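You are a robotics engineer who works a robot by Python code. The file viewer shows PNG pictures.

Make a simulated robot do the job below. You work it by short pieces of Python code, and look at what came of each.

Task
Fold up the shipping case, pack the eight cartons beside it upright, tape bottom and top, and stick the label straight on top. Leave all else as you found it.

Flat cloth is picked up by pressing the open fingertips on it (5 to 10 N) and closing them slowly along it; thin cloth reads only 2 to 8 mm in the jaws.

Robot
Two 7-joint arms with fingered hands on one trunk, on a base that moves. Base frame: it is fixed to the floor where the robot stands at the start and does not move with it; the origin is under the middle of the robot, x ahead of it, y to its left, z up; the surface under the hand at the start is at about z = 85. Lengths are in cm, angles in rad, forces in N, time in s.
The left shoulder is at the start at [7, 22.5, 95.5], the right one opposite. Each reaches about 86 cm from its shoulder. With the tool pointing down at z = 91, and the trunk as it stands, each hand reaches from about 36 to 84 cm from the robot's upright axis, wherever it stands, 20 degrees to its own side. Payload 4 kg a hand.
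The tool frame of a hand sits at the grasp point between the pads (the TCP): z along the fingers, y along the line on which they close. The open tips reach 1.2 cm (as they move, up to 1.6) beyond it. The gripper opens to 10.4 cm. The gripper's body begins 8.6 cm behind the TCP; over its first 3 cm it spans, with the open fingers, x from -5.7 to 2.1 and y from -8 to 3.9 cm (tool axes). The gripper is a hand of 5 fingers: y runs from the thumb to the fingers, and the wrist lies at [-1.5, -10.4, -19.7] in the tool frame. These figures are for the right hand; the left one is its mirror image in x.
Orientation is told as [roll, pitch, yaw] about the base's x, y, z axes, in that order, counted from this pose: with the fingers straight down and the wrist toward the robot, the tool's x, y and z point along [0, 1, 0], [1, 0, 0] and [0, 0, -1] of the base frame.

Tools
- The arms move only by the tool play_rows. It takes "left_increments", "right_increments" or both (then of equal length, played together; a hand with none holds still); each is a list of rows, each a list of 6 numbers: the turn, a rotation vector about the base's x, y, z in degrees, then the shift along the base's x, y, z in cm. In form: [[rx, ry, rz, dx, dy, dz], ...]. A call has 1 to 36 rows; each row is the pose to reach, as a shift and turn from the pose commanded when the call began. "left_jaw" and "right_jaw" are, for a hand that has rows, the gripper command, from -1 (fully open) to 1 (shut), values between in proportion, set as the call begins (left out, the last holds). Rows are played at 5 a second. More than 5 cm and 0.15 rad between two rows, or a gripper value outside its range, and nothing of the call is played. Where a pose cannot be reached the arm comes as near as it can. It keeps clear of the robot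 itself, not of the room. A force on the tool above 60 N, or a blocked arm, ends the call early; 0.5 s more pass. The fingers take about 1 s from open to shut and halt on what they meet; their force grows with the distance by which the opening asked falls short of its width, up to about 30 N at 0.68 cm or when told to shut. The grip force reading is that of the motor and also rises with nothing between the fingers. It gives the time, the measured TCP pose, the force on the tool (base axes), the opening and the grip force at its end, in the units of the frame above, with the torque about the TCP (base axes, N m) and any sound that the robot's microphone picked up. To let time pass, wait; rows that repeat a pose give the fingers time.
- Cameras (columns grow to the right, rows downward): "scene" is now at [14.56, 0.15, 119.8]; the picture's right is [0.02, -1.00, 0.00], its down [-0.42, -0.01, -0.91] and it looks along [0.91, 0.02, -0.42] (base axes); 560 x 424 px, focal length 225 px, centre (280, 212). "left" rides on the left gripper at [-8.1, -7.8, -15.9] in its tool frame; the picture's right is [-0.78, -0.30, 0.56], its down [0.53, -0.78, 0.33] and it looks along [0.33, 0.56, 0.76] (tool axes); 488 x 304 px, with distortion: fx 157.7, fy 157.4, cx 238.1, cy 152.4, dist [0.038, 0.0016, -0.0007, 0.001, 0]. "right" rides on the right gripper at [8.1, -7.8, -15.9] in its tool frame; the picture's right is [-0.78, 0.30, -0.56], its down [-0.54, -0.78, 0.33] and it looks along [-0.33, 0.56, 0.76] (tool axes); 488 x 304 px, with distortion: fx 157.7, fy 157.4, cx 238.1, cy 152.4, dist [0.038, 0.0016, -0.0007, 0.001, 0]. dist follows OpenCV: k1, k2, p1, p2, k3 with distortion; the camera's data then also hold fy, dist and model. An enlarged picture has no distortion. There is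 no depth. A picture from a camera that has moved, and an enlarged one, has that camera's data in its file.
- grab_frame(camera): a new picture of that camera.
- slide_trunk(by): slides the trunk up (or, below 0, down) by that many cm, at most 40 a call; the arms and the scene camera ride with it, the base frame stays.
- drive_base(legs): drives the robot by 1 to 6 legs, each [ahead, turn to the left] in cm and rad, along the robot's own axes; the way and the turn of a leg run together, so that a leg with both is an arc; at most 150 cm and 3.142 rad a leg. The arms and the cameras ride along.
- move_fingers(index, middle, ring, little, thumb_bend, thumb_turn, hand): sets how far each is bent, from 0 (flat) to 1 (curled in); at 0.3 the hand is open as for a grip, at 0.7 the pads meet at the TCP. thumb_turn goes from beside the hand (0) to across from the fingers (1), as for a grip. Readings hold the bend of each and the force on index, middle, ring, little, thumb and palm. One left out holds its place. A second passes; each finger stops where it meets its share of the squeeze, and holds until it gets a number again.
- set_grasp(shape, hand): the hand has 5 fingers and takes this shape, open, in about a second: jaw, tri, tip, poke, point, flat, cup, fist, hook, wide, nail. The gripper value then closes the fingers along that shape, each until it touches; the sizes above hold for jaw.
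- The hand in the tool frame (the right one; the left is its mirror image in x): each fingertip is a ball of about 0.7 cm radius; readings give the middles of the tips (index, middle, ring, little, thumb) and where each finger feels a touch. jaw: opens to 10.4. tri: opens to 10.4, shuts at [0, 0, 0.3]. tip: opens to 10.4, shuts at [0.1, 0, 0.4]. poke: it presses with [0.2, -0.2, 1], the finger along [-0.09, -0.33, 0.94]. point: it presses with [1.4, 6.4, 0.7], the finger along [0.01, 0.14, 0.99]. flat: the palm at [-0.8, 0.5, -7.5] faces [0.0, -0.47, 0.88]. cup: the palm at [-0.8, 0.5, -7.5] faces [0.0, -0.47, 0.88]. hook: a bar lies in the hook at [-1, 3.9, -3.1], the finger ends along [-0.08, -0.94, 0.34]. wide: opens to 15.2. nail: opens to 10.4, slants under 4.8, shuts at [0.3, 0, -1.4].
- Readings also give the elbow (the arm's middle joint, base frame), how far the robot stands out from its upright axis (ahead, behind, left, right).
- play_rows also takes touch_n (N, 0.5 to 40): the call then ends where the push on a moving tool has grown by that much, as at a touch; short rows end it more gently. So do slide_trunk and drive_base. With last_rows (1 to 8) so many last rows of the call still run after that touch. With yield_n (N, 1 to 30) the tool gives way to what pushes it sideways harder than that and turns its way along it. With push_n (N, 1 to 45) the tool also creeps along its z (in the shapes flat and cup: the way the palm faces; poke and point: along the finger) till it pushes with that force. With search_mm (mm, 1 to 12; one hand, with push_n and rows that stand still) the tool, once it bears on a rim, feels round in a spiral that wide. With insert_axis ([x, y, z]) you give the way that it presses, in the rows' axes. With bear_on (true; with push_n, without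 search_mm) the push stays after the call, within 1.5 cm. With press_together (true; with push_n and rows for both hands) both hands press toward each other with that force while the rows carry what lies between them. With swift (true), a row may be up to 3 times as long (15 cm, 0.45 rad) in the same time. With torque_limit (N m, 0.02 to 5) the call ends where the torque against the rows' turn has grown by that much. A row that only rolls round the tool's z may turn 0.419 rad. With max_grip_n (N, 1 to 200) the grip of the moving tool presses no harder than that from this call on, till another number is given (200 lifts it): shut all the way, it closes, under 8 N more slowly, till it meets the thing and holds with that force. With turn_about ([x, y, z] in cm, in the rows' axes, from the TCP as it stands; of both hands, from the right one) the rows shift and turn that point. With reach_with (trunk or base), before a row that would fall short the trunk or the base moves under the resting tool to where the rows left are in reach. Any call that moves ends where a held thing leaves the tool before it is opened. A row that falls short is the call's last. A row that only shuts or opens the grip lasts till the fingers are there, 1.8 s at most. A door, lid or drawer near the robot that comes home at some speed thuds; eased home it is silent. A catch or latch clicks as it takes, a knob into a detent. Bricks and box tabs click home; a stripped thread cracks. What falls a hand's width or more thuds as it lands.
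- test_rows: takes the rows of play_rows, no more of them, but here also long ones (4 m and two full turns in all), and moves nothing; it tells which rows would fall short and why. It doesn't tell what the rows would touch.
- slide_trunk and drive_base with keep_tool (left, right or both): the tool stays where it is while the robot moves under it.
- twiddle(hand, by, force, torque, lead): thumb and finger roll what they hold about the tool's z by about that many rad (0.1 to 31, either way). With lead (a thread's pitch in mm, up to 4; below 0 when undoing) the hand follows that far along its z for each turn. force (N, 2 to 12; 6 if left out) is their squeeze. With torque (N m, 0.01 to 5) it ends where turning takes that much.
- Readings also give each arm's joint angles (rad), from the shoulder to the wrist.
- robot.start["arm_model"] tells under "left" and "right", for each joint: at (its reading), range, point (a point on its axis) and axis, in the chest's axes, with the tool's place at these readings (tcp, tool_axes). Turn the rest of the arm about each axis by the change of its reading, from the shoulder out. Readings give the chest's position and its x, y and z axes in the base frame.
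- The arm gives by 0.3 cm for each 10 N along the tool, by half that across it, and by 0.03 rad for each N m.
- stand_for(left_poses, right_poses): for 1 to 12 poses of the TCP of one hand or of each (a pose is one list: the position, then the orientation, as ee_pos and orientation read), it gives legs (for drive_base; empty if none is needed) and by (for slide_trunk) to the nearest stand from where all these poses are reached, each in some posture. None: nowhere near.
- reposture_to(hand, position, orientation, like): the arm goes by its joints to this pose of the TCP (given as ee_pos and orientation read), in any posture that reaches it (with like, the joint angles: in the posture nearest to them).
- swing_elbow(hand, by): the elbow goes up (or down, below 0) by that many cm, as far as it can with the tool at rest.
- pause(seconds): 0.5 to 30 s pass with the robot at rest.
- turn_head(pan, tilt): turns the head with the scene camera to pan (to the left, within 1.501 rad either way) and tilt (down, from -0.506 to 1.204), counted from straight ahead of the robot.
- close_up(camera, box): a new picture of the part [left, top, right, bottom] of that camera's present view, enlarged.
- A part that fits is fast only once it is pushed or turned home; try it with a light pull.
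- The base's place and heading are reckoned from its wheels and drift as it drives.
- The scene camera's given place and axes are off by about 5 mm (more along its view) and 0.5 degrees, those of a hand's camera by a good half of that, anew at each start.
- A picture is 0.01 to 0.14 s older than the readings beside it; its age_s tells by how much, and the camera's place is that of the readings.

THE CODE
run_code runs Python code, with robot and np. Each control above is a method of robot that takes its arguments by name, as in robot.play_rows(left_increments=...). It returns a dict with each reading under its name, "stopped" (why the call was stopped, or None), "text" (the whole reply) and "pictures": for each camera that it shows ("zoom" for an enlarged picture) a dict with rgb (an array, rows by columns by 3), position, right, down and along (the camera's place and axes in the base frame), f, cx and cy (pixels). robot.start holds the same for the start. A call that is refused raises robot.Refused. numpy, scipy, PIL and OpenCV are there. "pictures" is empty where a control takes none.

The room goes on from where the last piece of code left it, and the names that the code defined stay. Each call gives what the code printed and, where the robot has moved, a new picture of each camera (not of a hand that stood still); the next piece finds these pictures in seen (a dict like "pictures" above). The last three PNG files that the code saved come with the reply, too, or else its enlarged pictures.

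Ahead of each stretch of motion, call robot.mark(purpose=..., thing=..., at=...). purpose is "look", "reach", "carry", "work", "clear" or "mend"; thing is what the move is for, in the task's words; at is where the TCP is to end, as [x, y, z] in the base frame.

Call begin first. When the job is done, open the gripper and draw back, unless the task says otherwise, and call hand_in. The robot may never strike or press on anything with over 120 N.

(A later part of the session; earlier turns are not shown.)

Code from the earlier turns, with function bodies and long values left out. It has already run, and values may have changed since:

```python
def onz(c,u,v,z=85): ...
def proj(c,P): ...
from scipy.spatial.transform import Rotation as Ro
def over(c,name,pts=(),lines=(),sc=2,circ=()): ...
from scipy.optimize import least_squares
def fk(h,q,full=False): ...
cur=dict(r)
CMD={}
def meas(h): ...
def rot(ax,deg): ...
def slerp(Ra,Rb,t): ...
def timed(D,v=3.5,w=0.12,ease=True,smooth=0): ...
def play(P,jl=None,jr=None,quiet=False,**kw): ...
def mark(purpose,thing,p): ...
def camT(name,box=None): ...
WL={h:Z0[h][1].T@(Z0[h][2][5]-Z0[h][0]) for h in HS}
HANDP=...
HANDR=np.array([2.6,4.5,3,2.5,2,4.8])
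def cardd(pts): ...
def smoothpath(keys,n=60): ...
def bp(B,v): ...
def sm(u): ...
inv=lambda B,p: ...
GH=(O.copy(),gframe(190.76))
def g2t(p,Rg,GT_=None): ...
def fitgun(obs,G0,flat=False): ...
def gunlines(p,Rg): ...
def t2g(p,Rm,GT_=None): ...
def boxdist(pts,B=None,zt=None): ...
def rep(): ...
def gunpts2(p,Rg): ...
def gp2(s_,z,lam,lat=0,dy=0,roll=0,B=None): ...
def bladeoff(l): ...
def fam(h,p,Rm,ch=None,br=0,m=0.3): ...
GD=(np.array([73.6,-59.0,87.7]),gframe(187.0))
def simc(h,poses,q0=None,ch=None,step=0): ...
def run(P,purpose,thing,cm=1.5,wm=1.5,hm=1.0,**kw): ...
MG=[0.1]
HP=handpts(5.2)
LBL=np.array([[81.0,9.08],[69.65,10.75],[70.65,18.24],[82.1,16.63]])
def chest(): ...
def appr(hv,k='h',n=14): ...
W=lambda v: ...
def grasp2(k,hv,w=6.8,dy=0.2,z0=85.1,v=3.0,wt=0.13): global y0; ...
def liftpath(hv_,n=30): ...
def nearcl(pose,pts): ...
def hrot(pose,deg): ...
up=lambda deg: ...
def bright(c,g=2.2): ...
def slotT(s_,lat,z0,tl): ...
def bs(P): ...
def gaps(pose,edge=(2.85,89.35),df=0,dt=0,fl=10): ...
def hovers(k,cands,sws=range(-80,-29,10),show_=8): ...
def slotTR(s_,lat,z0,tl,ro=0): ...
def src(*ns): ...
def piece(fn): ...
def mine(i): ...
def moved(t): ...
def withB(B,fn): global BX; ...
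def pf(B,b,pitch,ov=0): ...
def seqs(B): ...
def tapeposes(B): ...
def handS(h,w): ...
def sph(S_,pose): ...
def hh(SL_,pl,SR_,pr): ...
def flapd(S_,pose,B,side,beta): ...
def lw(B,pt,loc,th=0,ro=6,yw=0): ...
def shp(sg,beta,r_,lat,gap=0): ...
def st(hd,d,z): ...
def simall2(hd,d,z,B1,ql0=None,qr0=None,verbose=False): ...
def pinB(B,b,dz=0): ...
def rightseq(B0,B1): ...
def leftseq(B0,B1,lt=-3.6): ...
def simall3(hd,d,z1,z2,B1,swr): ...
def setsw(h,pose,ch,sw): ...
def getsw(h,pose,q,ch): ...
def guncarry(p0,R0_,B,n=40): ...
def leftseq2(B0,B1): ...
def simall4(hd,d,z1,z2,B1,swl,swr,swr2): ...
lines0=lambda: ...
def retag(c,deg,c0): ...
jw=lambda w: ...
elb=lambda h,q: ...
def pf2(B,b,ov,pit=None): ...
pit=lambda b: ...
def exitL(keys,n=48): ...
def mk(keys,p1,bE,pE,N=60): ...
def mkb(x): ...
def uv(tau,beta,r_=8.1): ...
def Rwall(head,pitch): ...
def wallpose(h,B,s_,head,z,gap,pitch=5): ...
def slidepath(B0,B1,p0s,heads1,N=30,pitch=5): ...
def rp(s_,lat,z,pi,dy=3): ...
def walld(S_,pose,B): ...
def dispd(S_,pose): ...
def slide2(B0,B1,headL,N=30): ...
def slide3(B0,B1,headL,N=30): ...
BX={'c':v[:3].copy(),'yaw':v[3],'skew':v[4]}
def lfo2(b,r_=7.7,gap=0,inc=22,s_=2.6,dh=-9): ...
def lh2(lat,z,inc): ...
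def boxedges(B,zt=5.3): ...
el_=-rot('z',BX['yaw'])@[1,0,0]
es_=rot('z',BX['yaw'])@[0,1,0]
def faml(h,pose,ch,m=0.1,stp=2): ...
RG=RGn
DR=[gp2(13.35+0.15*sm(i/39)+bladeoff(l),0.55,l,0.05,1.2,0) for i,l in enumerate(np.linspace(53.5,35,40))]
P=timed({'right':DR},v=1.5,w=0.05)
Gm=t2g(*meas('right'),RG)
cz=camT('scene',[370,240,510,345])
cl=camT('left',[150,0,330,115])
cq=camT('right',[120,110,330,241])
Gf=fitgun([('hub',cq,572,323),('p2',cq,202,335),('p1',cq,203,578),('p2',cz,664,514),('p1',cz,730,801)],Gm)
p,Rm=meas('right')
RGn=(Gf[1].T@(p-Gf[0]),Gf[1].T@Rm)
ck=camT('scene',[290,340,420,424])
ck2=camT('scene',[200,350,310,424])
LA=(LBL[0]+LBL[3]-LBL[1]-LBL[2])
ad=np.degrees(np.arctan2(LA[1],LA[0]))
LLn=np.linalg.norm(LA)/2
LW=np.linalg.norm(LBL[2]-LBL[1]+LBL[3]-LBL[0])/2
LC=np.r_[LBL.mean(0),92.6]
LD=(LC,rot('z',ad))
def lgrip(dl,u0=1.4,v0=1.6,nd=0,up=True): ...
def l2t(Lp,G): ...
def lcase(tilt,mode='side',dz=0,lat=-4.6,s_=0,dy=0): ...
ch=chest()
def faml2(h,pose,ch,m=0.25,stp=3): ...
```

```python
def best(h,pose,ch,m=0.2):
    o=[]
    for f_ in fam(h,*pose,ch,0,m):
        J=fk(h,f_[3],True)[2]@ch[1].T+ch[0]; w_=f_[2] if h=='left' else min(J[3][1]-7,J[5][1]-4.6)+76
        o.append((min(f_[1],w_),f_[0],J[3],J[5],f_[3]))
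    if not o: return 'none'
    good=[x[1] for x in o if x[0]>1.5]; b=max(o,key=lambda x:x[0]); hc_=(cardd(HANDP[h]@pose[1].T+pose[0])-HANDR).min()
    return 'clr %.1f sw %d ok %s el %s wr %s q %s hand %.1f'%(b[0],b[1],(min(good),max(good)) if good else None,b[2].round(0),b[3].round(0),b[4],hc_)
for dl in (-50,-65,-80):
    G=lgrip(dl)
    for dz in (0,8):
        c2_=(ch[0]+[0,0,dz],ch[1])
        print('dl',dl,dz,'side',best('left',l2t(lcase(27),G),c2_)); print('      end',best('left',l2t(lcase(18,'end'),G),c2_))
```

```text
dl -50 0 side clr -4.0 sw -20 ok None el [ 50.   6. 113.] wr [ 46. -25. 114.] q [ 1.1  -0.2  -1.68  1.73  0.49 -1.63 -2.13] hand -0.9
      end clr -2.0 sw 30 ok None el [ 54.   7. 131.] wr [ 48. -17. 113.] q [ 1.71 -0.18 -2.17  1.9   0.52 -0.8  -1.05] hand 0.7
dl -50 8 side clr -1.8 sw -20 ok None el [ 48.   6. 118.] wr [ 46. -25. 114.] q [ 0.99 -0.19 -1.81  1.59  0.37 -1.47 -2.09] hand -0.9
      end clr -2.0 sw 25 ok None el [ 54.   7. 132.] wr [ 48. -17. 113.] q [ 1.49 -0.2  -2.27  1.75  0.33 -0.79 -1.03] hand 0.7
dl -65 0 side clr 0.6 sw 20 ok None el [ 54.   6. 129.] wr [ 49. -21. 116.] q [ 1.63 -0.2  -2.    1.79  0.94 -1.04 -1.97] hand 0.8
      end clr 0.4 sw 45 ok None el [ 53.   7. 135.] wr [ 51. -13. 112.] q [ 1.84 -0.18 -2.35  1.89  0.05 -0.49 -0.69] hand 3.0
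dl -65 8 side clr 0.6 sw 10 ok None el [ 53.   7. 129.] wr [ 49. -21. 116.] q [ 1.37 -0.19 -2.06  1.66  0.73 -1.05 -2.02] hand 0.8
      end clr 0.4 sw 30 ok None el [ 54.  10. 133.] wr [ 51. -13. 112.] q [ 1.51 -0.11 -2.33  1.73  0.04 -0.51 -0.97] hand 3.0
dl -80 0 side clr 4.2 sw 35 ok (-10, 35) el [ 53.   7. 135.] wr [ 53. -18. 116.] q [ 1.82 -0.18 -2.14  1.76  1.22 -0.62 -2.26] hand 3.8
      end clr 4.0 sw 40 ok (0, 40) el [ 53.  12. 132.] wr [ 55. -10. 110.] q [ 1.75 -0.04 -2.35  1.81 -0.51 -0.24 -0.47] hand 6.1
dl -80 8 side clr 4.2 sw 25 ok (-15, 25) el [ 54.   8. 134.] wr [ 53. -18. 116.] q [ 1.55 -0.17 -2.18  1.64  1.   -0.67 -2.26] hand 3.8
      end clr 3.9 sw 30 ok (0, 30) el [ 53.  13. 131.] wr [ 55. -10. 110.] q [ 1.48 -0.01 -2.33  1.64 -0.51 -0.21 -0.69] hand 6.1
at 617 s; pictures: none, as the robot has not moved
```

```python
def rgripL(dl,u0=1.4,v0=1.5,nd=0,up=True):
    z=np.array([np.cos(np.radians(dl)),np.sin(np.radians(dl)),0]); y=np.array([0,0,-1. if up else 1.]); x=np.cross(y,z); Rt=np.array([x,y,z]).T
    Rt=Ro.from_rotvec(np.cross([0,0,1],z)*np.radians(nd)).as_matrix()@Rt
    return np.array([-LLn/2+u0,-LW/2+v0,0])-Rt@[0,0,0.35],Rt
def lcaseR(tilt,mode='side',dz=0,lat=4.6,s_=0,dy=0):
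    Rl=rot('z',BX['yaw']-90+dy); c=bp(BX,[s_,lat,5.15+dz])
    if mode=='side': pv=np.array([0,LW/2,0]); Rx=rot('x',-tilt)
    else: pv=np.array([LLn/2,0,0]); Rx=rot('y',tilt)
    return c+Rl@pv-Rl@Rx@pv,Rl@Rx
for dl in (45,60,75,90):
    G=rgripL(dl)
    print('dl',dl,'disp',best('right',l2t(LD,G),ch)); print('      side',best('right',l2t(lcaseR(27),G),ch)); print('      end',best('right',l2t(lcaseR(18,'end'),G),ch))
for dl in (45,60,75,90):
    G=rgripL(dl,nd=28,up=False)
    print('palm down dl',dl,'disp',best('right',l2t(LD,G),ch)); G=rgripL(dl,nd=0,up=False); print('      side',best('right',l2t(lcaseR(27),G),ch))
```

```text
dl 45 disp clr 5.1 sw 20 ok (0, 30) el [ 59. -24. 121.] wr [ 54.   1. 103.] q [ 1.38 -0.13 -2.18  1.43  0.29 -0.94 -1.24] hand 11.3
      side clr 13.3 sw -45 ok (-75, 160) el [ 24. -56. 102.] wr [ 53. -52. 114.] q [-0.37  0.6   0.5   2.2   1.07 -1.4   2.13] hand 12.9
      end clr 14.1 sw 135 ok (-55, 155) el [ 60. -36. 137.] wr [ 59. -57. 113.] q [ 1.88  0.15  2.33  1.91 -1.59 -1.45  0.4 ] hand 18.0
dl 60 disp clr 7.5 sw 30 ok (0, 35) el [ 60. -26. 124.] wr [ 58.  -3. 103.] q [ 1.48 -0.06 -2.29  1.47  0.14 -0.66 -1.19] hand 13.5
      side clr 14.8 sw 135 ok (-55, 165) el [ 60. -33. 138.] wr [ 57. -54. 115.] q [ 1.94  0.05  2.33  2.06 -1.39 -1.26 -0.2 ] hand 16.0
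      end clr 12.2 sw 135 ok (-45, 150) el [ 61. -38. 135.] wr [ 64. -59. 112.] q [ 1.82  0.2   2.34  1.7  -1.79 -1.55  0.39] hand 20.0
dl 75 disp clr 8.2 sw 35 ok (0, 35) el [ 61. -28. 125.] wr [ 62.  -6. 103.] q [ 1.51  0.   -2.34  1.43 -0.16 -0.35 -1.07] hand 16.4
      side clr 14.8 sw 135 ok (-45, 165) el [ 60. -33. 138.] wr [ 62. -54. 116.] q [ 1.94  0.04  2.32  1.9  -1.67 -1.24 -0.11] hand 19.0
      end clr 11.3 sw 135 ok (-30, 145) el [ 61. -39. 132.] wr [ 68. -60. 111.] q [ 1.75  0.24  2.36  1.47 -1.95 -1.67  0.38] hand 21.6
dl 90 disp clr 7.9 sw 35 ok (20, 35) el [ 61. -30. 124.] wr [ 67.  -8. 103.] q [ 1.49  0.05 -2.32  1.3  -1.71 -0.11  0.26] hand 19.6
      side clr 14.6 sw 135 ok (-30, 165) el [ 60. -32. 138.] wr [ 68. -54. 117.] q [ 1.91  0.02  2.32  1.73 -1.92 -1.26 -0.03] hand 20.7
      end clr 7.0 sw -10 ok (-10, 30) el [ 43. -62. 115.] wr [ 73. -60. 109.] q [ 0.57  1.11 -0.68  1.23  2.11 -1.78  1.58] hand 23.3
palm down dl 45 disp clr 0.8 sw 20 ok None el [ 57. -25. 114.] wr [54. -3. 93.] q [ 1.17 -0.11 -2.3   1.25 -0.67 -1.37  2.39] hand 11.1
      side clr 9.5 sw -30 ok (-75, -30) el [ 28. -58. 104.] wr [ 58. -62.  96.] q [-0.25  0.72  0.22  1.42  2.66 -1.41 -2.17] hand 19.2
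palm down dl 60 disp clr 1.9 sw 25 ok (25, 25) el [ 58. -28. 115.] wr [58. -7. 93.] q [ 1.21 -0.01 -2.32  1.25 -0.94 -1.16  2.59] hand 12.9
      side clr 8.3 sw -30 ok (-55, 45) el [ 33. -58. 105.] wr [ 63. -63.  97.] q [-0.06  0.79  0.09  1.27  2.61 -1.6  -2.  ] hand 20.6
palm down dl 75 disp clr -3.4 sw -70 ok None el [ 43. -31.  98.] wr [64. -9. 93.] q [ 0.41  0.   -0.73  1.14  2.51 -0.43 -2.23] hand 15.5
      side clr 8.4 sw -25 ok (-25, 50) el [ 39. -59. 107.] wr [ 68. -63.  98.] q [ 0.2   0.87 -0.19  1.08  2.63 -1.79 -1.92] hand 22.0
palm down dl 90 disp clr -1.4 sw 5 ok None el [ 56. -32. 111.] wr [ 69. -11.  93.] q [ 1.03  0.12 -1.87  0.9  -2.26 -0.81 -2.78] hand 18.9
      side none
at 617 s; pictures: none, as the robot has not moved
```

```python
RG=(RG[0]+[0.15,0.2,0.1],rot('z',1.0)@RG[1]); Gm=t2g(*meas('right'),RG); print('roller',inv(BX,Gm[0]))
print(GH)
GE=(np.array([73.4,-58.0,87.7]),rot('z',189.5-187)@GD[1]); 
pe,Re=g2t(*GE,RG); print(pe,Re, 'wall clr open',walld(handS('right',12.8),(pe,Re),BX))
p0,Rr0=CMD['right']; print(p0)
keysP=[p0,p0+1.6*es_+0.7*el_+[0,0,0.5],p0+[-2.6,-4.5,5.0],(53.2,-47.8,109.6),(59.0,-52.8,104),(62.2,-53.8,96.5),pe+[0,0,2.2]]
keysU=[0,0.0,0.18,0.56,0.88,0.99,1]
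Pp=smoothpath(keysP,70); U=smoothpath([(u,) for u in keysU],70)[:,0]
DR=[(p,slerp(Rr0,Re,u)) for p,u in zip(Pp,U)]
gps=[gunpts2(*t2g(*x,RG)) for x in DR]
print('box',[round(float(boxdist(g).min()),1) for g in gps[::3]])
print('card',[round(float(cardd(g).min()),1) for g in gps[::3]])
print('table',[round(float(g[:,2].min()-85),1) for g in gps[::3]],'Ymin',min(g[:,1].min() for g in gps))
print('hand-box',[walld(handS('right',10.4),x,BX) for x in DR[::3]])
pl,Rl=CMD['left']; LWAIT=(pl+[20,17,21],rot('z',12)@Rl)
KL=smoothpath([pl,pl+[0,0,0.3],pl+[0,0,2.2],pl+[3,3,7],pl+[11,10,15],LWAIT[0]+[-1.5,-1.2,-1],LWAIT[0]],70); UL=smoothpath([(0,),(0,),(0,),(0.1,),(0.55,),(0.93,),(1,)],70)[:,0]
DL=[(p,slerp(Rl,LWAIT[1],u)) for p,u in zip(KL,UL)]
P=timed({'right':DR,'left':DL},v=3.0,w=0.1,smooth=0.6); print(len(P['right']))
MG[0]=0.1; print(simc('left',P['left'],step=3)); print(simc('right',P['right'],step=3))
```

```text
roller [14.17 -0.11  0.21]
(array([ 73.3 , -57.05,  87.7 ]), array([[-0.98, -0.19,  0.  ],
       [-0.19,  0.98,  0.  ],
       [ 0.  ,  0.  ,  1.  ]]))
[ 61.9  -53.79  89.28] [[-0.91  0.41 -0.07]
 [ 0.4   0.91  0.06]
 [ 0.09  0.03 -1.  ]] wall clr open 2.1
[ 53.72 -39.16 102.96]
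box [0.2, 0.6, 1.0, 1.4, 1.9, 2.3, 2.5, 2.5, 2.5, 2.1, 1.8, 4.4, 7.0, 7.6, 6.8, 5.4, 3.7, 2.6, 3.1, 3.4, 3.5, 3.5, 3.4, 3.4]
card [3.4, 3.3, 3.3, 3.5, 3.6, 3.6, 4.0, 4.5, 5.0, 5.7, 6.6, 7.8, 9.5, 12.3, 15.5, 17.8, 19.4, 21.0, 22.6, 23.7, 24.2, 24.8, 24.9, 25.1]
table [5.8, 5.8, 5.9, 6.1, 6.3, 7.1, 8.4, 9.7, 10.5, 11.3, 12.3, 13.4, 14.3, 14.4, 13.9, 13.0, 12.0, 10.5, 8.9, 7.3, 5.8, 4.5, 3.3, 2.2] Ymin -60.700094067711866
hand-box [1.1, 1.1, 1.2, 1.4, 1.7, 2.9, 5.1, 7.4, 9.0, 10.2, 11.3, 12.3, 12.7, 11.8, 10.5, 8.9, 7.3, 5.5, 4.1, 3.3, 2.9, 2.8, 2.7, 2.6]
23
l 2 e0.0 el [ 50.78  21.94 122.44] wr [ 60.44  -4.69 109.68] card 5.2 wall 13.3 hand 4.8 [ 1.42  0.28 -1.96  1.68  1.68 -0.34 -0.39]
l 5 e0.0 el [ 50.7   22.52 123.49] wr [ 60.75  -4.32 111.49] card 6.0 wall 12.7 hand 3.9 [ 1.45  0.3  -1.94  1.7   1.71 -0.37 -0.39]
l 8 e0.0 el [ 50.2   23.76 124.07] wr [ 61.98  -2.97 113.51] card 7.3 wall 11.4 hand 4.3 [ 1.47  0.34 -1.89  1.7   1.78 -0.43 -0.46]
l 11 e0.0 el [ 49.53  25.21 124.84] wr [ 63.8   -1.   116.22] card 9.3 wall 10.0 hand 6.0 [ 1.49  0.39 -1.82  1.68  1.87 -0.51 -0.54]
l 14 e0.0 el [ 48.71  26.77 126.02] wr [ 66.94   2.3  120.19] card 12.6 wall 8.4 hand 10.3 [ 1.52  0.45 -1.74  1.61  1.98 -0.63 -0.63]
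l 17 e0.0 el [ 48.41  27.31 127.27] wr [ 71.57   6.75 124.78] card 16.2 wall 7.9 hand 16.8 [ 1.55  0.47 -1.64  1.43  2.1  -0.79 -0.74]
l 20 e0.0 el [ 49.26  25.97 128.26] wr [ 76.47  10.98 128.48] card 16.0 wall 9.2 hand 23.2 [ 1.58  0.42 -1.57  1.16  2.18 -0.95 -0.86]
l 22 e0.0 el [ 49.56  25.44 128.52] wr [ 77.51  11.9  129.27] card 15.9 wall 9.8 hand 24.5 [ 1.59  0.4  -1.56  1.09  2.19 -0.99 -0.89]
(array([ 1.59,  0.4 , -1.56,  1.09,  2.19, -0.99, -0.89]), (4.7, 7.9, 3.9, 0.0))
r 2 e0.0 el [ 19.47 -54.55 102.67] wr [ 48.73 -64.64 105.3 ] card 16.5 wall 6.8 hand 12.4 [-0.5   0.52  0.74  1.83  2.29 -1.58  0.01]
r 5 e0.0 el [ 22.07 -57.8  104.67] wr [ 50.94 -66.93 111.62] card 16.4 wall 4.5 hand 14.4 [-0.47  0.65  0.81  1.83  2.26 -1.67 -0.09]
r 8 e0.0 el [ 24.81 -60.18 106.6 ] wr [ 53.2  -67.52 116.87] card 16.2 wall 3.9 hand 16.1 [-0.41  0.77  0.84  1.83  2.19 -1.74 -0.22]
r 11 e0.0 el [ 27.18 -61.97 108.61] wr [ 55.05 -67.46 121.18] card 16.1 wall 3.9 hand 18.2 [-0.36  0.87  0.84  1.82  2.09 -1.8  -0.38]
r 14 e0.0 el [ 29.15 -63.03 110.15] wr [ 57.37 -67.28 122.43] card 16.0 wall 4.1 hand 20.4 [-0.3   0.95  0.76  1.77  1.93 -1.8  -0.64]
r 17 e0.0 el [ 30.21 -63.17 110.44] wr [ 59.49 -66.33 120.35] card 15.9 wall 5.1 hand 22.6 [-0.26  0.97  0.64  1.73  1.76 -1.71 -0.89]
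r 20 e0.0 el [ 30.35 -62.27 109.09] wr [ 60.74 -65.31 114.78] card 15.6 wall 6.1 hand 22.4 [-0.24  0.93  0.5   1.66  1.62 -1.59 -1.08]
r 22 e0.0 el [ 29.67 -61.35 107.77] wr [ 60.37 -65.14 110.69] card 15.4 wall 6.3 hand 22.5 [-0.25  0.88  0.45  1.62  1.56 -1.53 -1.17]
(array([-0.25,  0.88,  0.45,  1.62,  1.56, -1.53, -1.17]), (15.4, 3.9, 11.5, 0.0))
at 617 s; pictures: none, as the robot has not moved
```

```python
r=run(P,'carry','tape gun back to its place')
Gm=t2g(*meas('right'),RG)
cg4=camT('scene',[425,235,560,400]); over(cg4,'a.png',lines=gunlines(*Gm)); cq=camT('right',[120,110,330,241]); over(cq,'b.png',lines=gunlines(*Gm))
cr=camT('right',[130,0,340,140]); over(bright(cr),'c.png')
```

```text
right 0.1 card/wall/hand/err (15.4, 3.9, 11.5, 0.0) q_end [-0.25  0.88  0.45  1.62  1.56 -1.53 -1.17] 
left 0.1 card/wall/hand/err (4.7, 7.9, 3.9, 0.0) q_end [ 1.59  0.4  -1.56  1.09  2.19 -0.99 -0.89] 
r p [ 61.9  -53.41  91.74] err [0.01 0.38 0.26] 0.3deg F [-0.07  0.21 -2.8 ] w 9.91 ff [21.2, 13.5, 3.1, 0.0, 36.2, 0.0] el [ 29.59 -62.37 109.08] q [-0.3, 0.937, 0.431, 1.635, 1.63, -1.464, -1.157]
l p [ 81.14  -1.92 112.19] err [ 0.21 -0.11  0.26] 0.4deg F [0.41 0.04 0.2 ] w 0.0 ff [0.0, 0.1, 0.0, 0.1, 0.0, 0.0] el [ 50.    25.42 128.38] q [1.588, 0.4, -1.546, 1.087, 2.18, -1.0, -0.878]
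at 623 s; pictures: scene, right, left, a.png, b.png, c.png
```

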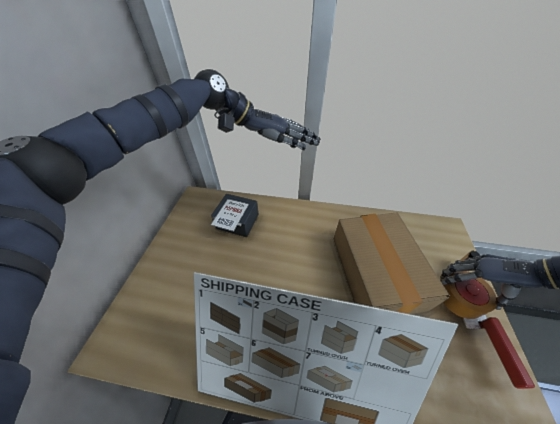

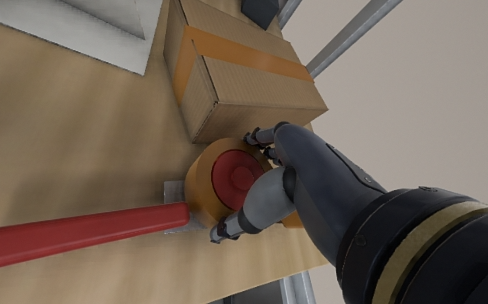

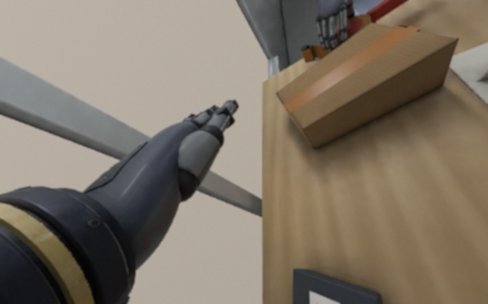

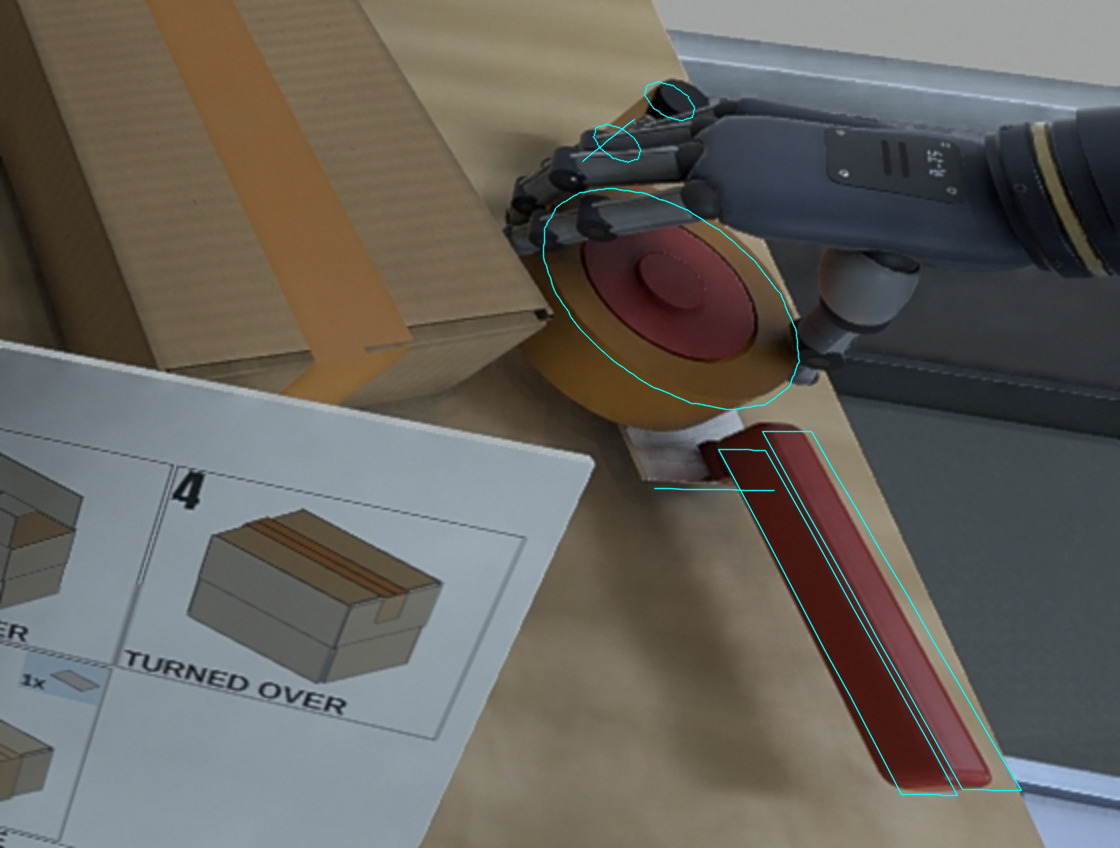

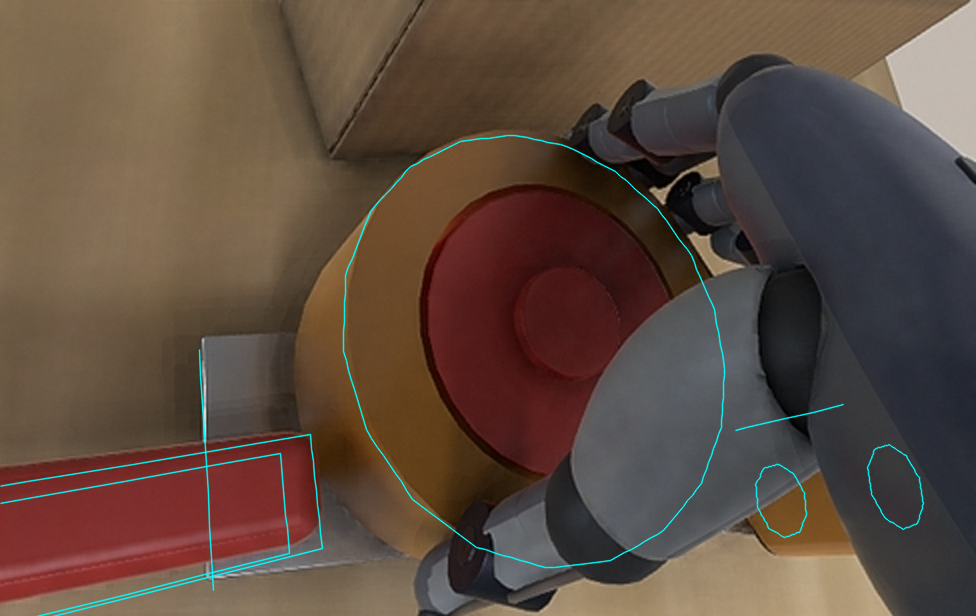

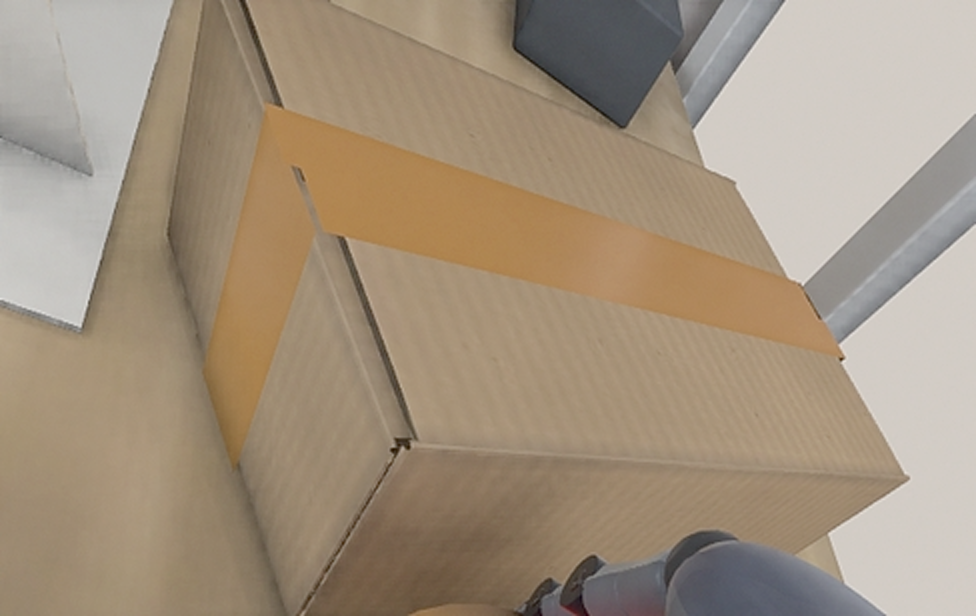

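```python
p,Rm=CMD['right']
P={'right':[(p+[0,0,-0.45*i],Rm) for i in range(1,8)]}
mark('carry','tape gun back to its place',P['right'][-1][0])
r=play(P,touch_n=4.0); print(cur['right_torque'],meas('right')[0])
cd1=camT('scene',[195,185,275,245]); over(cd1,'a.png'); cq=camT('right',[120,110,330,241]); over(cq,'b.png',lines=gunlines(*GE))
```

```text
STOP stopped in row 7 (right hand): the force on the tool changed by as much as was asked; the commanded pose now lies on the row's line, as far along as the tool got
r p [ 61.75 -53.68  89.3 ] err [0. 0. 0.] 0.0deg F [ 0.52 -0.58 -2.5 ] w 9.97 ff [23.7, 13.1, 2.4, 0.0, 37.7, 0.0] el [ 29.51 -62.   108.68] q [-0.291, 0.915, 0.393, 1.597, 1.602, -1.436, -1.203]
[-0.03, -0.06, 0.02] [ 61.75 -53.68  89.3 ]
at 625 s; pictures: scene, right, a.png, b.png
```

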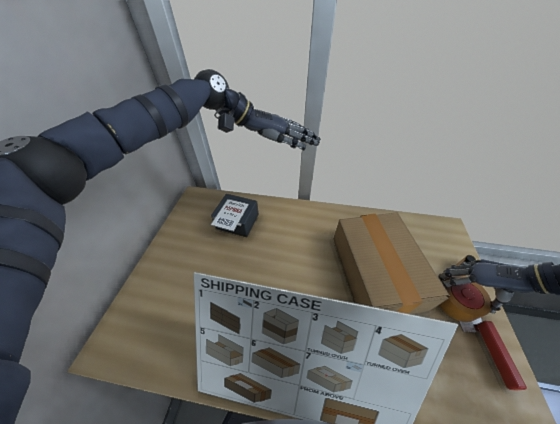

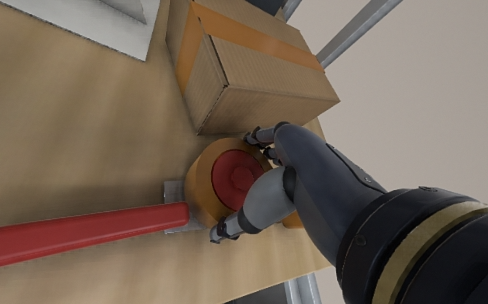

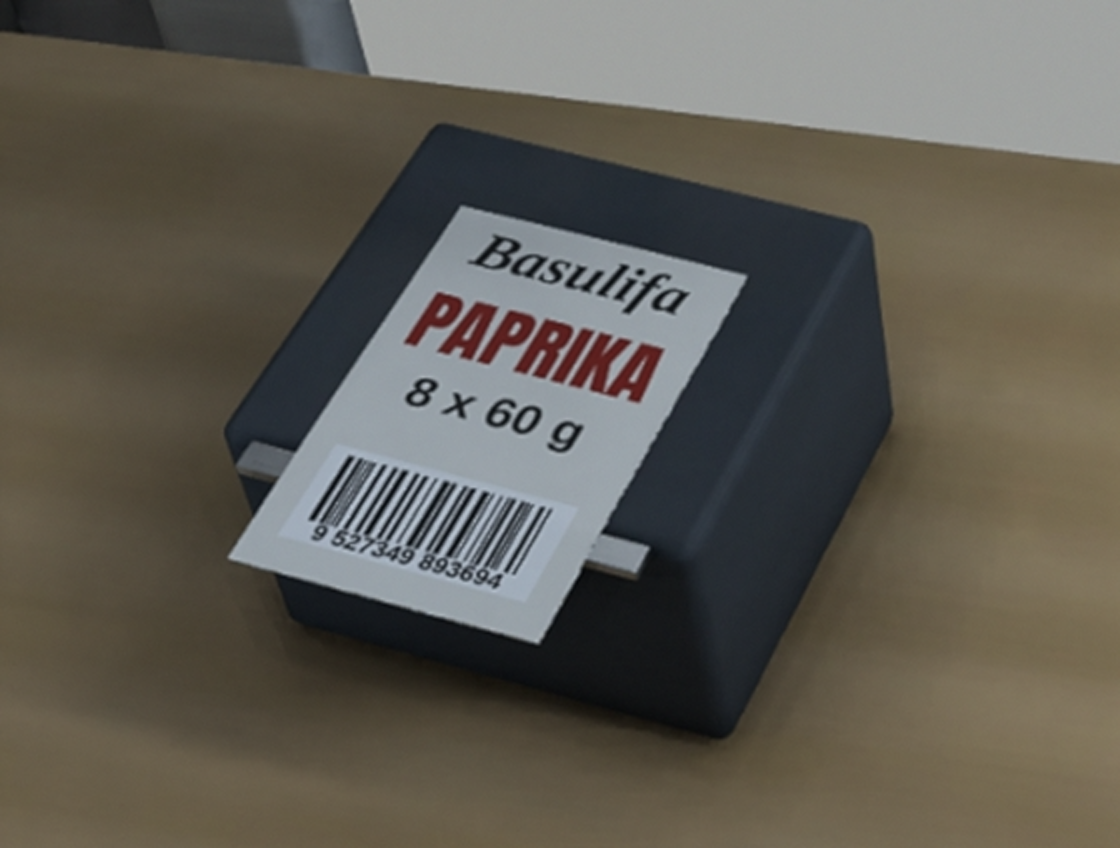

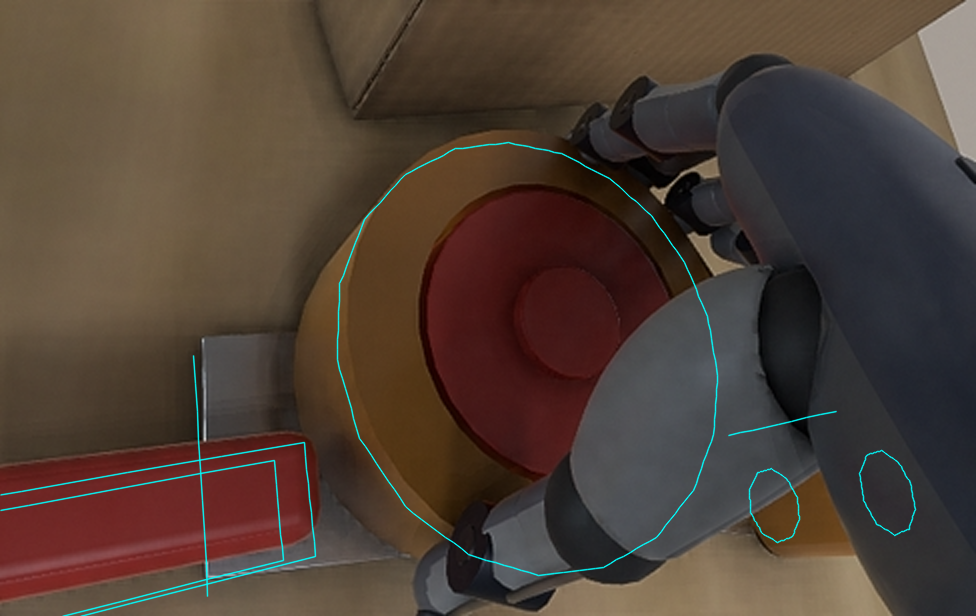

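```python
def lab(P_): return LD[1].T@(np.array(P_)-LD[0])
for nm,(ub,vb),(ut,vt) in (('FR',(728,740),(690,552)),('BR',(891,425),(870,226)),('FL',(291,623),(225,428))):
    b=onz(cd1,ub/2,vb/2,85); zs=np.arange(90,95,0.02); e=[np.linalg.norm(proj(cd1,[b[0],b[1],z])*2-[ut,vt]) for z in zs]; print(nm,b,'top z',zs[np.argmin(e)].round(2),min(e).round(1))
for z in (92.0,92.6,93.2):
    Q=np.array([onz(cd1,u/2,v/2,z) for u,v in ((461,206),(747,275),(540,644),(229,559))]); print(z,Q[:,:2].round(2).tolist(),[np.linalg.norm(Q[i]-Q[(i+1)%4]).round(2) for i in range(4)])
for u,v in ((461,206),(747,275),(540,644),(229,559),(652,546),(640,572),(253,441),(237,466),(690,552)): print(lab(onz(cd1,u/2,v/2,92.6)))
cl=camT('left'); cl2=camT('left',[280,235,400,304]); over(bright(cl2),'a.png'); cr2=camT('right',[200,0,320,60]); over(bright(cr2),'b.png')
```

```text
FR [72.65  8.22 85.  ] top z 92.36 0.4
BR [83.06  6.77 85.  ] top z 92.5 2.9
FL [74.12 19.94 85.  ] top z 92.44 5.4
92.0 [[82.43, 17.05], [81.41, 9.41], [69.84, 10.87], [70.88, 18.53]] [np.float64(7.72), np.float64(11.66), np.float64(7.73), np.float64(11.65)]
92.6 [[81.89, 16.75], [80.88, 9.19], [69.43, 10.63], [70.46, 18.21]] [np.float64(7.63), np.float64(11.53), np.float64(7.65), np.float64(11.52)]
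93.2 [[81.35, 16.45], [80.35, 8.97], [69.03, 10.4], [70.04, 17.89]] [np.float64(7.55), np.float64(11.41), np.float64(7.56), np.float64(11.4)]
[5.54 3.91 0.  ]
[ 5.61 -3.73  0.  ]
[-5.92 -3.93  0.  ]
[-5.98  3.72  0.  ]
[-2.67 -5.09  0.  ]
[-3.42 -5.15  0.  ]
[-2.77  4.95  0.  ]
[-3.54  4.92  0.  ]
[-2.56 -5.97  0.  ]
at 625 s; pictures: a.png, b.png
```

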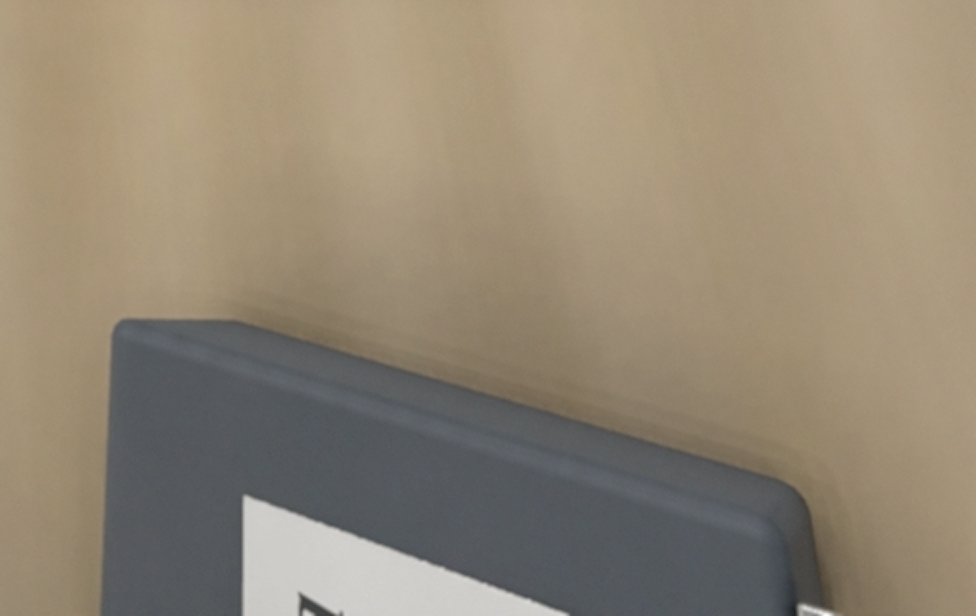

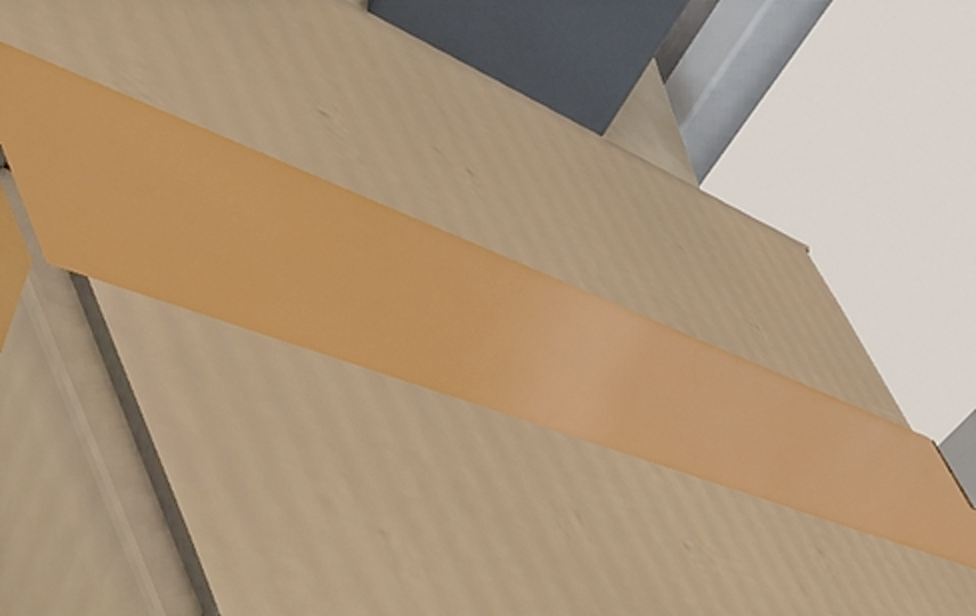

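```python
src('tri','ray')
def tri2(obs):
    so_=least_squares(lambda x:np.concatenate([proj(c,x)-[u/2,v/2] for c,u,v in obs]),[75,10,92]); return so_.x,np.abs(so_.fun).max().round(1)
print(tri2([(cd1,747,275),(cl2,243,495)]))
Q=np.array([onz(cd1,u/2,v/2,92.6) for u,v in ((461,206),(747,275),(540,644),(229,559))]); a_=Q[0]+Q[1]-Q[2]-Q[3]
LD=(Q.mean(0),rot('z',np.degrees(np.arctan2(a_[1],a_[0])))); LLn=11.52; LW=7.64; print(LD)
HA=np.array([0,0.6,0.8])
def rollpath(Ra,Rb,u,uroll,sg=1):
    Rb_=Rb@Ro.from_rotvec(-sg*np.pi*HA).as_matrix()
    return slerp(Ra,Rb_,u)@Ro.from_rotvec(sg*np.pi*uroll*HA).as_matrix()
pr,Rr=CMD['right']; st_=(pr+[0,0,4.5],Rr); w0=st_[0]+Rr@WL['right']
MG[0]=0.1
q0,_=simc('right',[st_])
def topath(dl,mids,u0=1.2,v0=1.8,back=3.0,up=1.5,ur=(0,0.05,0.4,0.85,1,1),n=80):
    G=rgripL(dl,u0,v0); g=l2t(LD,G); hv=(g[0]-back*LD[1][:,0]-2.5*LD[1][:,1]+[0,0,up],g[1]); w1=hv[0]+hv[1]@WL['right']
    W_=smoothpath([w0]+mids+[w1+[1.5,-5,4],w1],n); U=smoothpath([(u,) for u in ur],n)[:,0]
    D=[]
    for w,u in zip(W_,U):
        Rm=rollpath(Rr,g[1],u,u); D.append((w-Rm@WL['right'],Rm))
    return D,g,hv
for dl in (50,60):
  for mids in ([w0+[2,2,7],(66,-48,126),(66,-26,122)],[w0+[4,2,7],(72,-48,126),(70,-26,122)],[w0+[2,2,9],(66,-48,132),(66,-26,128)]):
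    D,g,hv=topath(dl,mids); Pp=timed({'right':D},v=4,w=0.135)['right']
    for m in (0.3,0.1):
        MG[0]=m; q,o=simc('right',Pp+[g],q0=q0); print(dl,m,len(Pp),o,q,'box',min(walld(handS('right',10.4),x,BX) for x in Pp))
```

```text
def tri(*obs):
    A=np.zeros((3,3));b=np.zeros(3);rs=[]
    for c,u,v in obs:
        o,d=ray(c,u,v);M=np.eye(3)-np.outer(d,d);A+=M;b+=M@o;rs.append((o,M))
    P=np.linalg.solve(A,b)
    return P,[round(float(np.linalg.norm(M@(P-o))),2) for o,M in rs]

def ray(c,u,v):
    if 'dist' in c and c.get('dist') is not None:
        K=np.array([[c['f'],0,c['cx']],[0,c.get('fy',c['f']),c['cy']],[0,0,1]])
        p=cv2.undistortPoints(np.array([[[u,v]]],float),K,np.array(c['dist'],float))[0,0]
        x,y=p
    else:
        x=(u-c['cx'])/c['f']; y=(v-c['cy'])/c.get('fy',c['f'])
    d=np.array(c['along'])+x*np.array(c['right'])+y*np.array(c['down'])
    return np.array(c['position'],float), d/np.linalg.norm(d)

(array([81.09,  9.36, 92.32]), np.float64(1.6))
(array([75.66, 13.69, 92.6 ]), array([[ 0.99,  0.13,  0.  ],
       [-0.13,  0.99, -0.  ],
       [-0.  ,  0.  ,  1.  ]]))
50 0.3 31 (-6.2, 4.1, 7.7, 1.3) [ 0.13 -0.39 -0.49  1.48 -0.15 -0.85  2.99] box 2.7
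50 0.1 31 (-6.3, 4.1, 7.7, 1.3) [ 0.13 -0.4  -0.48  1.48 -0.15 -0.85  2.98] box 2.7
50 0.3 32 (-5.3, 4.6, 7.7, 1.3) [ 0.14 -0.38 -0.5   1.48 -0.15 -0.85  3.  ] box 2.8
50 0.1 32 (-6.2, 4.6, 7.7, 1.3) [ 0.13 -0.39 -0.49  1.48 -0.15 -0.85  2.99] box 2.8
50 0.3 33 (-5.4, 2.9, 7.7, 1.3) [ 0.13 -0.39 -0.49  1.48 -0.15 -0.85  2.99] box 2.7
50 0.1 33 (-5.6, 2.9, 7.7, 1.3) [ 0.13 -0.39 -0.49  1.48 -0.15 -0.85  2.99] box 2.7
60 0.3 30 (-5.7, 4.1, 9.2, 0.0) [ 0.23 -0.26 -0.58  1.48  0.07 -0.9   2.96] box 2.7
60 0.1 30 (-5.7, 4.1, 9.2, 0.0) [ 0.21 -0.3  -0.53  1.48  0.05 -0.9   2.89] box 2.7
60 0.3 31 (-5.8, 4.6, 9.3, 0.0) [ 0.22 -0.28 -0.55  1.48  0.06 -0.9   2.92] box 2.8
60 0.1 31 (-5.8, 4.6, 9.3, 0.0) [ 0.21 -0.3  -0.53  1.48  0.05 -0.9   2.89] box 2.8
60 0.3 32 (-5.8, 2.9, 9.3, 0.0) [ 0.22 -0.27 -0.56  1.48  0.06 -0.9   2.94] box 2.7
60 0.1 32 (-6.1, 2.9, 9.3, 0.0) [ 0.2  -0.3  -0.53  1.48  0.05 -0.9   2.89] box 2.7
at 625 s; pictures: none, as the robot has not moved
```

```python
def lst(h,pose,ch,m=0.12,stp=3,thr=1.0,brs=(0,1)):
    for br in brs:
        for f_ in fam(h,*pose,ch,br,m)[::stp]:
            J=fk(h,f_[3],True)[2]@ch[1].T+ch[0]; w_=min(J[3][1]-7,J[5][1]-4.6)+76
            if f_[1]>thr and w_>thr: print('  br',br,f_[0],'el',J[3].round(0),'card %.1f wall %.1f'%(f_[1],w_),f_[3])
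ch=chest()
for dz in (0,14):
    c2_=(ch[0]+[0,0,dz],ch[1])
    for dl in (55,80):
        G=rgripL(dl,1.2,1.8); print('dz',dz,'dl',dl,'disp'); lst('right',l2t(LD,G),c2_,stp=3)
        print(' case'); lst('right',l2t(lcaseR(24,'end'),G),c2_,stp=5,brs=(0,))
```

```text
dz 0 dl 55 disp
  br 0 0 el [ 59. -30. 115.] card 1.8 wall 38.7 [ 1.19  0.07 -1.9   1.48  0.18 -0.81 -1.67]
  br 0 15 el [ 60. -28. 119.] card 4.9 wall 41.2 [ 1.34 -0.01 -2.1   1.48  0.19 -0.78 -1.42]
  br 0 30 el [ 60. -25. 124.] card 6.6 wall 44.3 [ 1.48 -0.11 -2.3   1.48  0.19 -0.74 -1.16]
 case
  br 0 -50 el [ 34. -57. 104.] card 12.3 wall 12.1 [ 0.01  0.72  0.38  1.77  1.52 -1.88  2.35]
  br 0 -25 el [ 33. -63. 111.] card 15.3 wall 5.6 [-0.14  1.04  0.21  1.77  1.78 -1.54  2.33]
  br 0 0 el [ 34. -67. 121.] card 16.7 wall 2.1 [-0.24  1.36  0.01  1.77  2.07 -1.21  2.2 ]
  br 0 130 el [ 60. -38. 138.] card 14.6 wall 13.6 [ 1.93  0.19  2.36  1.77 -1.86 -1.44  0.54]
  br 0 155 el [ 61. -31. 130.] card 11.2 wall 13.6 [ 1.67 -0.01  2.09  1.77 -1.59 -1.78  0.49]
dz 0 dl 80 disp
  br 0 0 el [ 59. -35. 115.] card 2.0 wall 34.2 [ 1.18  0.21 -1.82  1.4   0.69 -0.33 -2.51]
  br 0 15 el [ 60. -33. 119.] card 5.0 wall 36.2 [ 1.33  0.15 -2.05  1.4   0.37 -0.24 -1.97]
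  br 0 30 el [ 61. -30. 123.] card 7.4 wall 39.0 [ 1.47  0.06 -2.27  1.4  -0.18 -0.22 -1.2 ]
  br 1 10 el [ 60. -34. 118.] card 4.0 wall 35.4 [ 1.28  0.17 -1.97  1.4  -2.63  0.27  0.96]
 case
  br 0 -25 el [ 40. -61. 112.] card 13.1 wall 7.6 [ 0.31  1.02 -0.22  1.38  1.93 -1.84  1.91]
  br 0 0 el [ 42. -64. 119.] card 15.0 wall 4.8 [ 0.64  1.26 -0.86  1.38  2.24 -1.6   1.77]
  br 0 25 el [ 45. -64. 127.] card 15.9 wall 5.1 [ 1.56  1.28 -2.1   1.38  2.59 -1.41  1.56]
  br 0 145 el [ 62. -36. 129.] card 10.9 wall 11.9 [ 1.66  0.15  2.23  1.38 -1.93 -1.85  0.42]
dz 14 dl 55 disp
  br 0 -5 el [ 53. -27. 121.] card 3.2 wall 42.2 [ 0.9  -0.07 -1.95  0.99 -0.16 -0.55 -1.49]
  br 0 10 el [ 54. -25. 123.] card 4.2 wall 44.1 [ 1.   -0.12 -2.17  0.99 -0.14 -0.56 -1.25]
  br 0 25 el [ 55. -23. 126.] card 4.6 wall 46.5 [ 1.1  -0.2  -2.39  0.99 -0.11 -0.58 -1.01]
 case
  br 0 -65 el [ 34. -49. 112.] card 9.7 wall 13.6 [ 0.04  0.42  0.45  1.49  1.11 -1.88  1.95]
  br 0 -40 el [ 33. -56. 117.] card 17.4 wall 12.9 [-0.07  0.69  0.17  1.49  1.44 -1.59  2.04]
  br 0 -15 el [ 34. -62. 123.] card 21.3 wall 7.2 [-0.07  0.98 -0.16  1.49  1.75 -1.29  2.03]
  br 0 10 el [ 38. -65. 130.] card 23.4 wall 4.2 [ 0.21  1.24 -0.74  1.49  2.12 -1.    1.91]
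  br 0 35 el [ 43. -64. 137.] card 24.4 wall 4.6 [ 1.19  1.3  -2.02  1.49  2.61 -0.79  1.64]
  br 0 160 el [ 60. -33. 133.] card 17.7 wall 13.6 [ 1.34  0.06  2.22  1.49 -1.34 -1.68  0.52]
dz 14 dl 80 disp
  br 0 -10 el [ 53. -30. 120.] card 3.3 wall 38.8 [ 0.87  0.04 -1.74  0.89  1.45 -0.1   2.73]
  br 0 5 el [ 55. -29. 123.] card 6.1 wall 40.0 [ 0.97  0.01 -1.98  0.89 -1.46 -0.02 -0.4 ]
  br 0 20 el [ 56. -27. 125.] card 8.5 wall 41.8 [ 1.06 -0.05 -2.21  0.89 -1.42 -0.13 -0.2 ]
  br 1 -10 el [ 53. -30. 120.] card 3.3 wall 38.8 [ 0.87  0.04 -1.74  0.89 -1.69  0.1  -0.41]
  br 1 5 el [ 55. -29. 123.] card 6.1 wall 40.0 [ 0.97  0.01 -1.98  0.89  1.68  0.02  2.74]
 case
  br 0 -40 el [ 42. -55. 119.] card 13.6 wall 12.0 [ 0.31  0.71 -0.1   1.01  1.51 -1.88  1.59]
  br 0 -15 el [ 43. -58. 123.] card 18.5 wall 10.6 [ 0.4   0.91 -0.56  1.01  1.88 -1.67  1.56]
  br 0 10 el [ 45. -60. 128.] card 21.6 wall 8.8 [ 0.68  1.04 -1.18  1.01  2.26 -1.48  1.46]
  br 0 35 el [ 49. -60. 133.] card 23.2 wall 9.4 [ 1.09  1.04 -1.91  1.01  2.67 -1.34  1.29]
at 625 s; pictures: none, as the robot has not moved
```

```python
def okset(pose,ch,thr=2.0):
    o=[]
    for br in (0,1):
        for f_ in fam('right',*pose,ch,br,0.15):
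            q=f_[3]; J=fk('right',q,True)[2]@ch[1].T+ch[0]; w_=min(J[3][1]-7,J[5][1]-4.6)+76
            if f_[1]>thr and w_>thr and q[4]+q[6]>2.5 and q[2]<1: o.append((br,f_[0],f_[1],q))
    return o
for dz in (0,8,16):
    c2_=(ch[0]+[0,0,dz],ch[1])
    for nd in (0,-12):
        for dl in (75,85,95,105):
            G=rgripL(dl,1.2,1.6,nd=nd); a=okset(l2t(LD,G),c2_); b=okset(l2t(lcaseR(24,'end'),G),c2_); b2=okset(l2t(lcaseR(28,'side'),G),c2_)
            s_=' | '.join('br%d sw%d..%d'%(br,min(x[1] for x in a if x[0]==br),max(x[1] for x in a if x[0]==br)) for br in (0,1) if any(x[0]==br for x in a))
            print(dz,nd,dl,s_,(a[len(a)//2][3],round(a[len(a)//2][2],1)) if a else '','case end',len(b),'side',len(b2))
```

```text
0 0 75   case end 13 side 9
0 0 85 br1 sw30..40 (array([ 1.5 ,  0.04, -2.33,  1.36,  2.38,  0.14,  2.51]), np.float64(8.1)) case end 10 side 12
0 0 95 br0 sw0..20 (array([ 1.27,  0.19, -1.93,  1.24,  2.15, -0.24,  2.28]), np.float64(3.9)) case end 7 side 11
0 0 105 br0 sw0..15 (array([ 1.26,  0.15, -1.9 ,  1.08,  2.52, -0.48,  1.8 ]), np.float64(3.7)) case end 3 side 10
0 -12 75 br1 sw10..35 (array([ 1.34,  0.08, -2.25,  1.39,  2.47,  0.45,  2.34]), np.float64(4.9)) case end 12 side 11
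0 -12 85 br1 sw10..25 (array([ 1.29,  0.15, -2.14,  1.3 ,  1.82,  0.23,  2.8 ]), np.float64(4.0)) case end 9 side 13
0 -12 95   case end 4 side 12
0 -12 105   case end 0 side 11
8 0 75 br1 sw30..35 (array([ 1.32, -0.07, -2.41,  1.2 ,  2.63,  0.32,  2.37]), np.float64(9.7)) case end 15 side 18
8 0 85 br0 sw-10..-10 | br1 sw20..20 (array([ 1.21,  0.06, -2.16,  1.11,  1.8 ,  0.05,  2.81]), np.float64(9.2)) case end 12 side 17
8 0 95 br0 sw-15..10 (array([ 1.04,  0.11, -1.81,  0.97,  2.31, -0.32,  1.9 ]), np.float64(5.2)) case end 9 side 15
8 0 105 br0 sw-15..5 (array([ 1.01,  0.05, -1.69,  0.77,  2.38, -0.61,  1.63]), np.float64(4.2)) case end 2 side 14
8 -12 75 br1 sw0..30 (array([ 1.08,  0.05, -2.15,  1.1 ,  2.1 ,  0.37,  2.52]), np.float64(5.6)) case end 13 side 19
8 -12 85   case end 10 side 18
8 -12 95   case end 3 side 16
8 -12 105   case end 0 side 15
16 0 75 br1 sw0..30 (array([ 0.99, -0.07, -2.17,  0.83,  2.13,  0.16,  2.51]), np.float64(7.0)) case end 17 side 18
16 0 85 br0 sw-20..-5 (array([ 0.84, -0.02, -1.72,  0.7 ,  2.46, -0.22,  1.65]), np.float64(3.8)) case end 14 side 17
16 0 95 br0 sw-30..-5 (array([ 0.83, -0.1 , -1.59,  0.45,  2.46, -0.53,  1.42]), np.float64(3.5)) case end 9 side 16
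16 0 105   case end 0 side 16
16 -12 75   case end 15 side 19
16 -12 85   case end 10 side 18
16 -12 95   case end 0 side 18
16 -12 105   case end 0 side 17
at 625 s; pictures: none, as the robot has not moved
```

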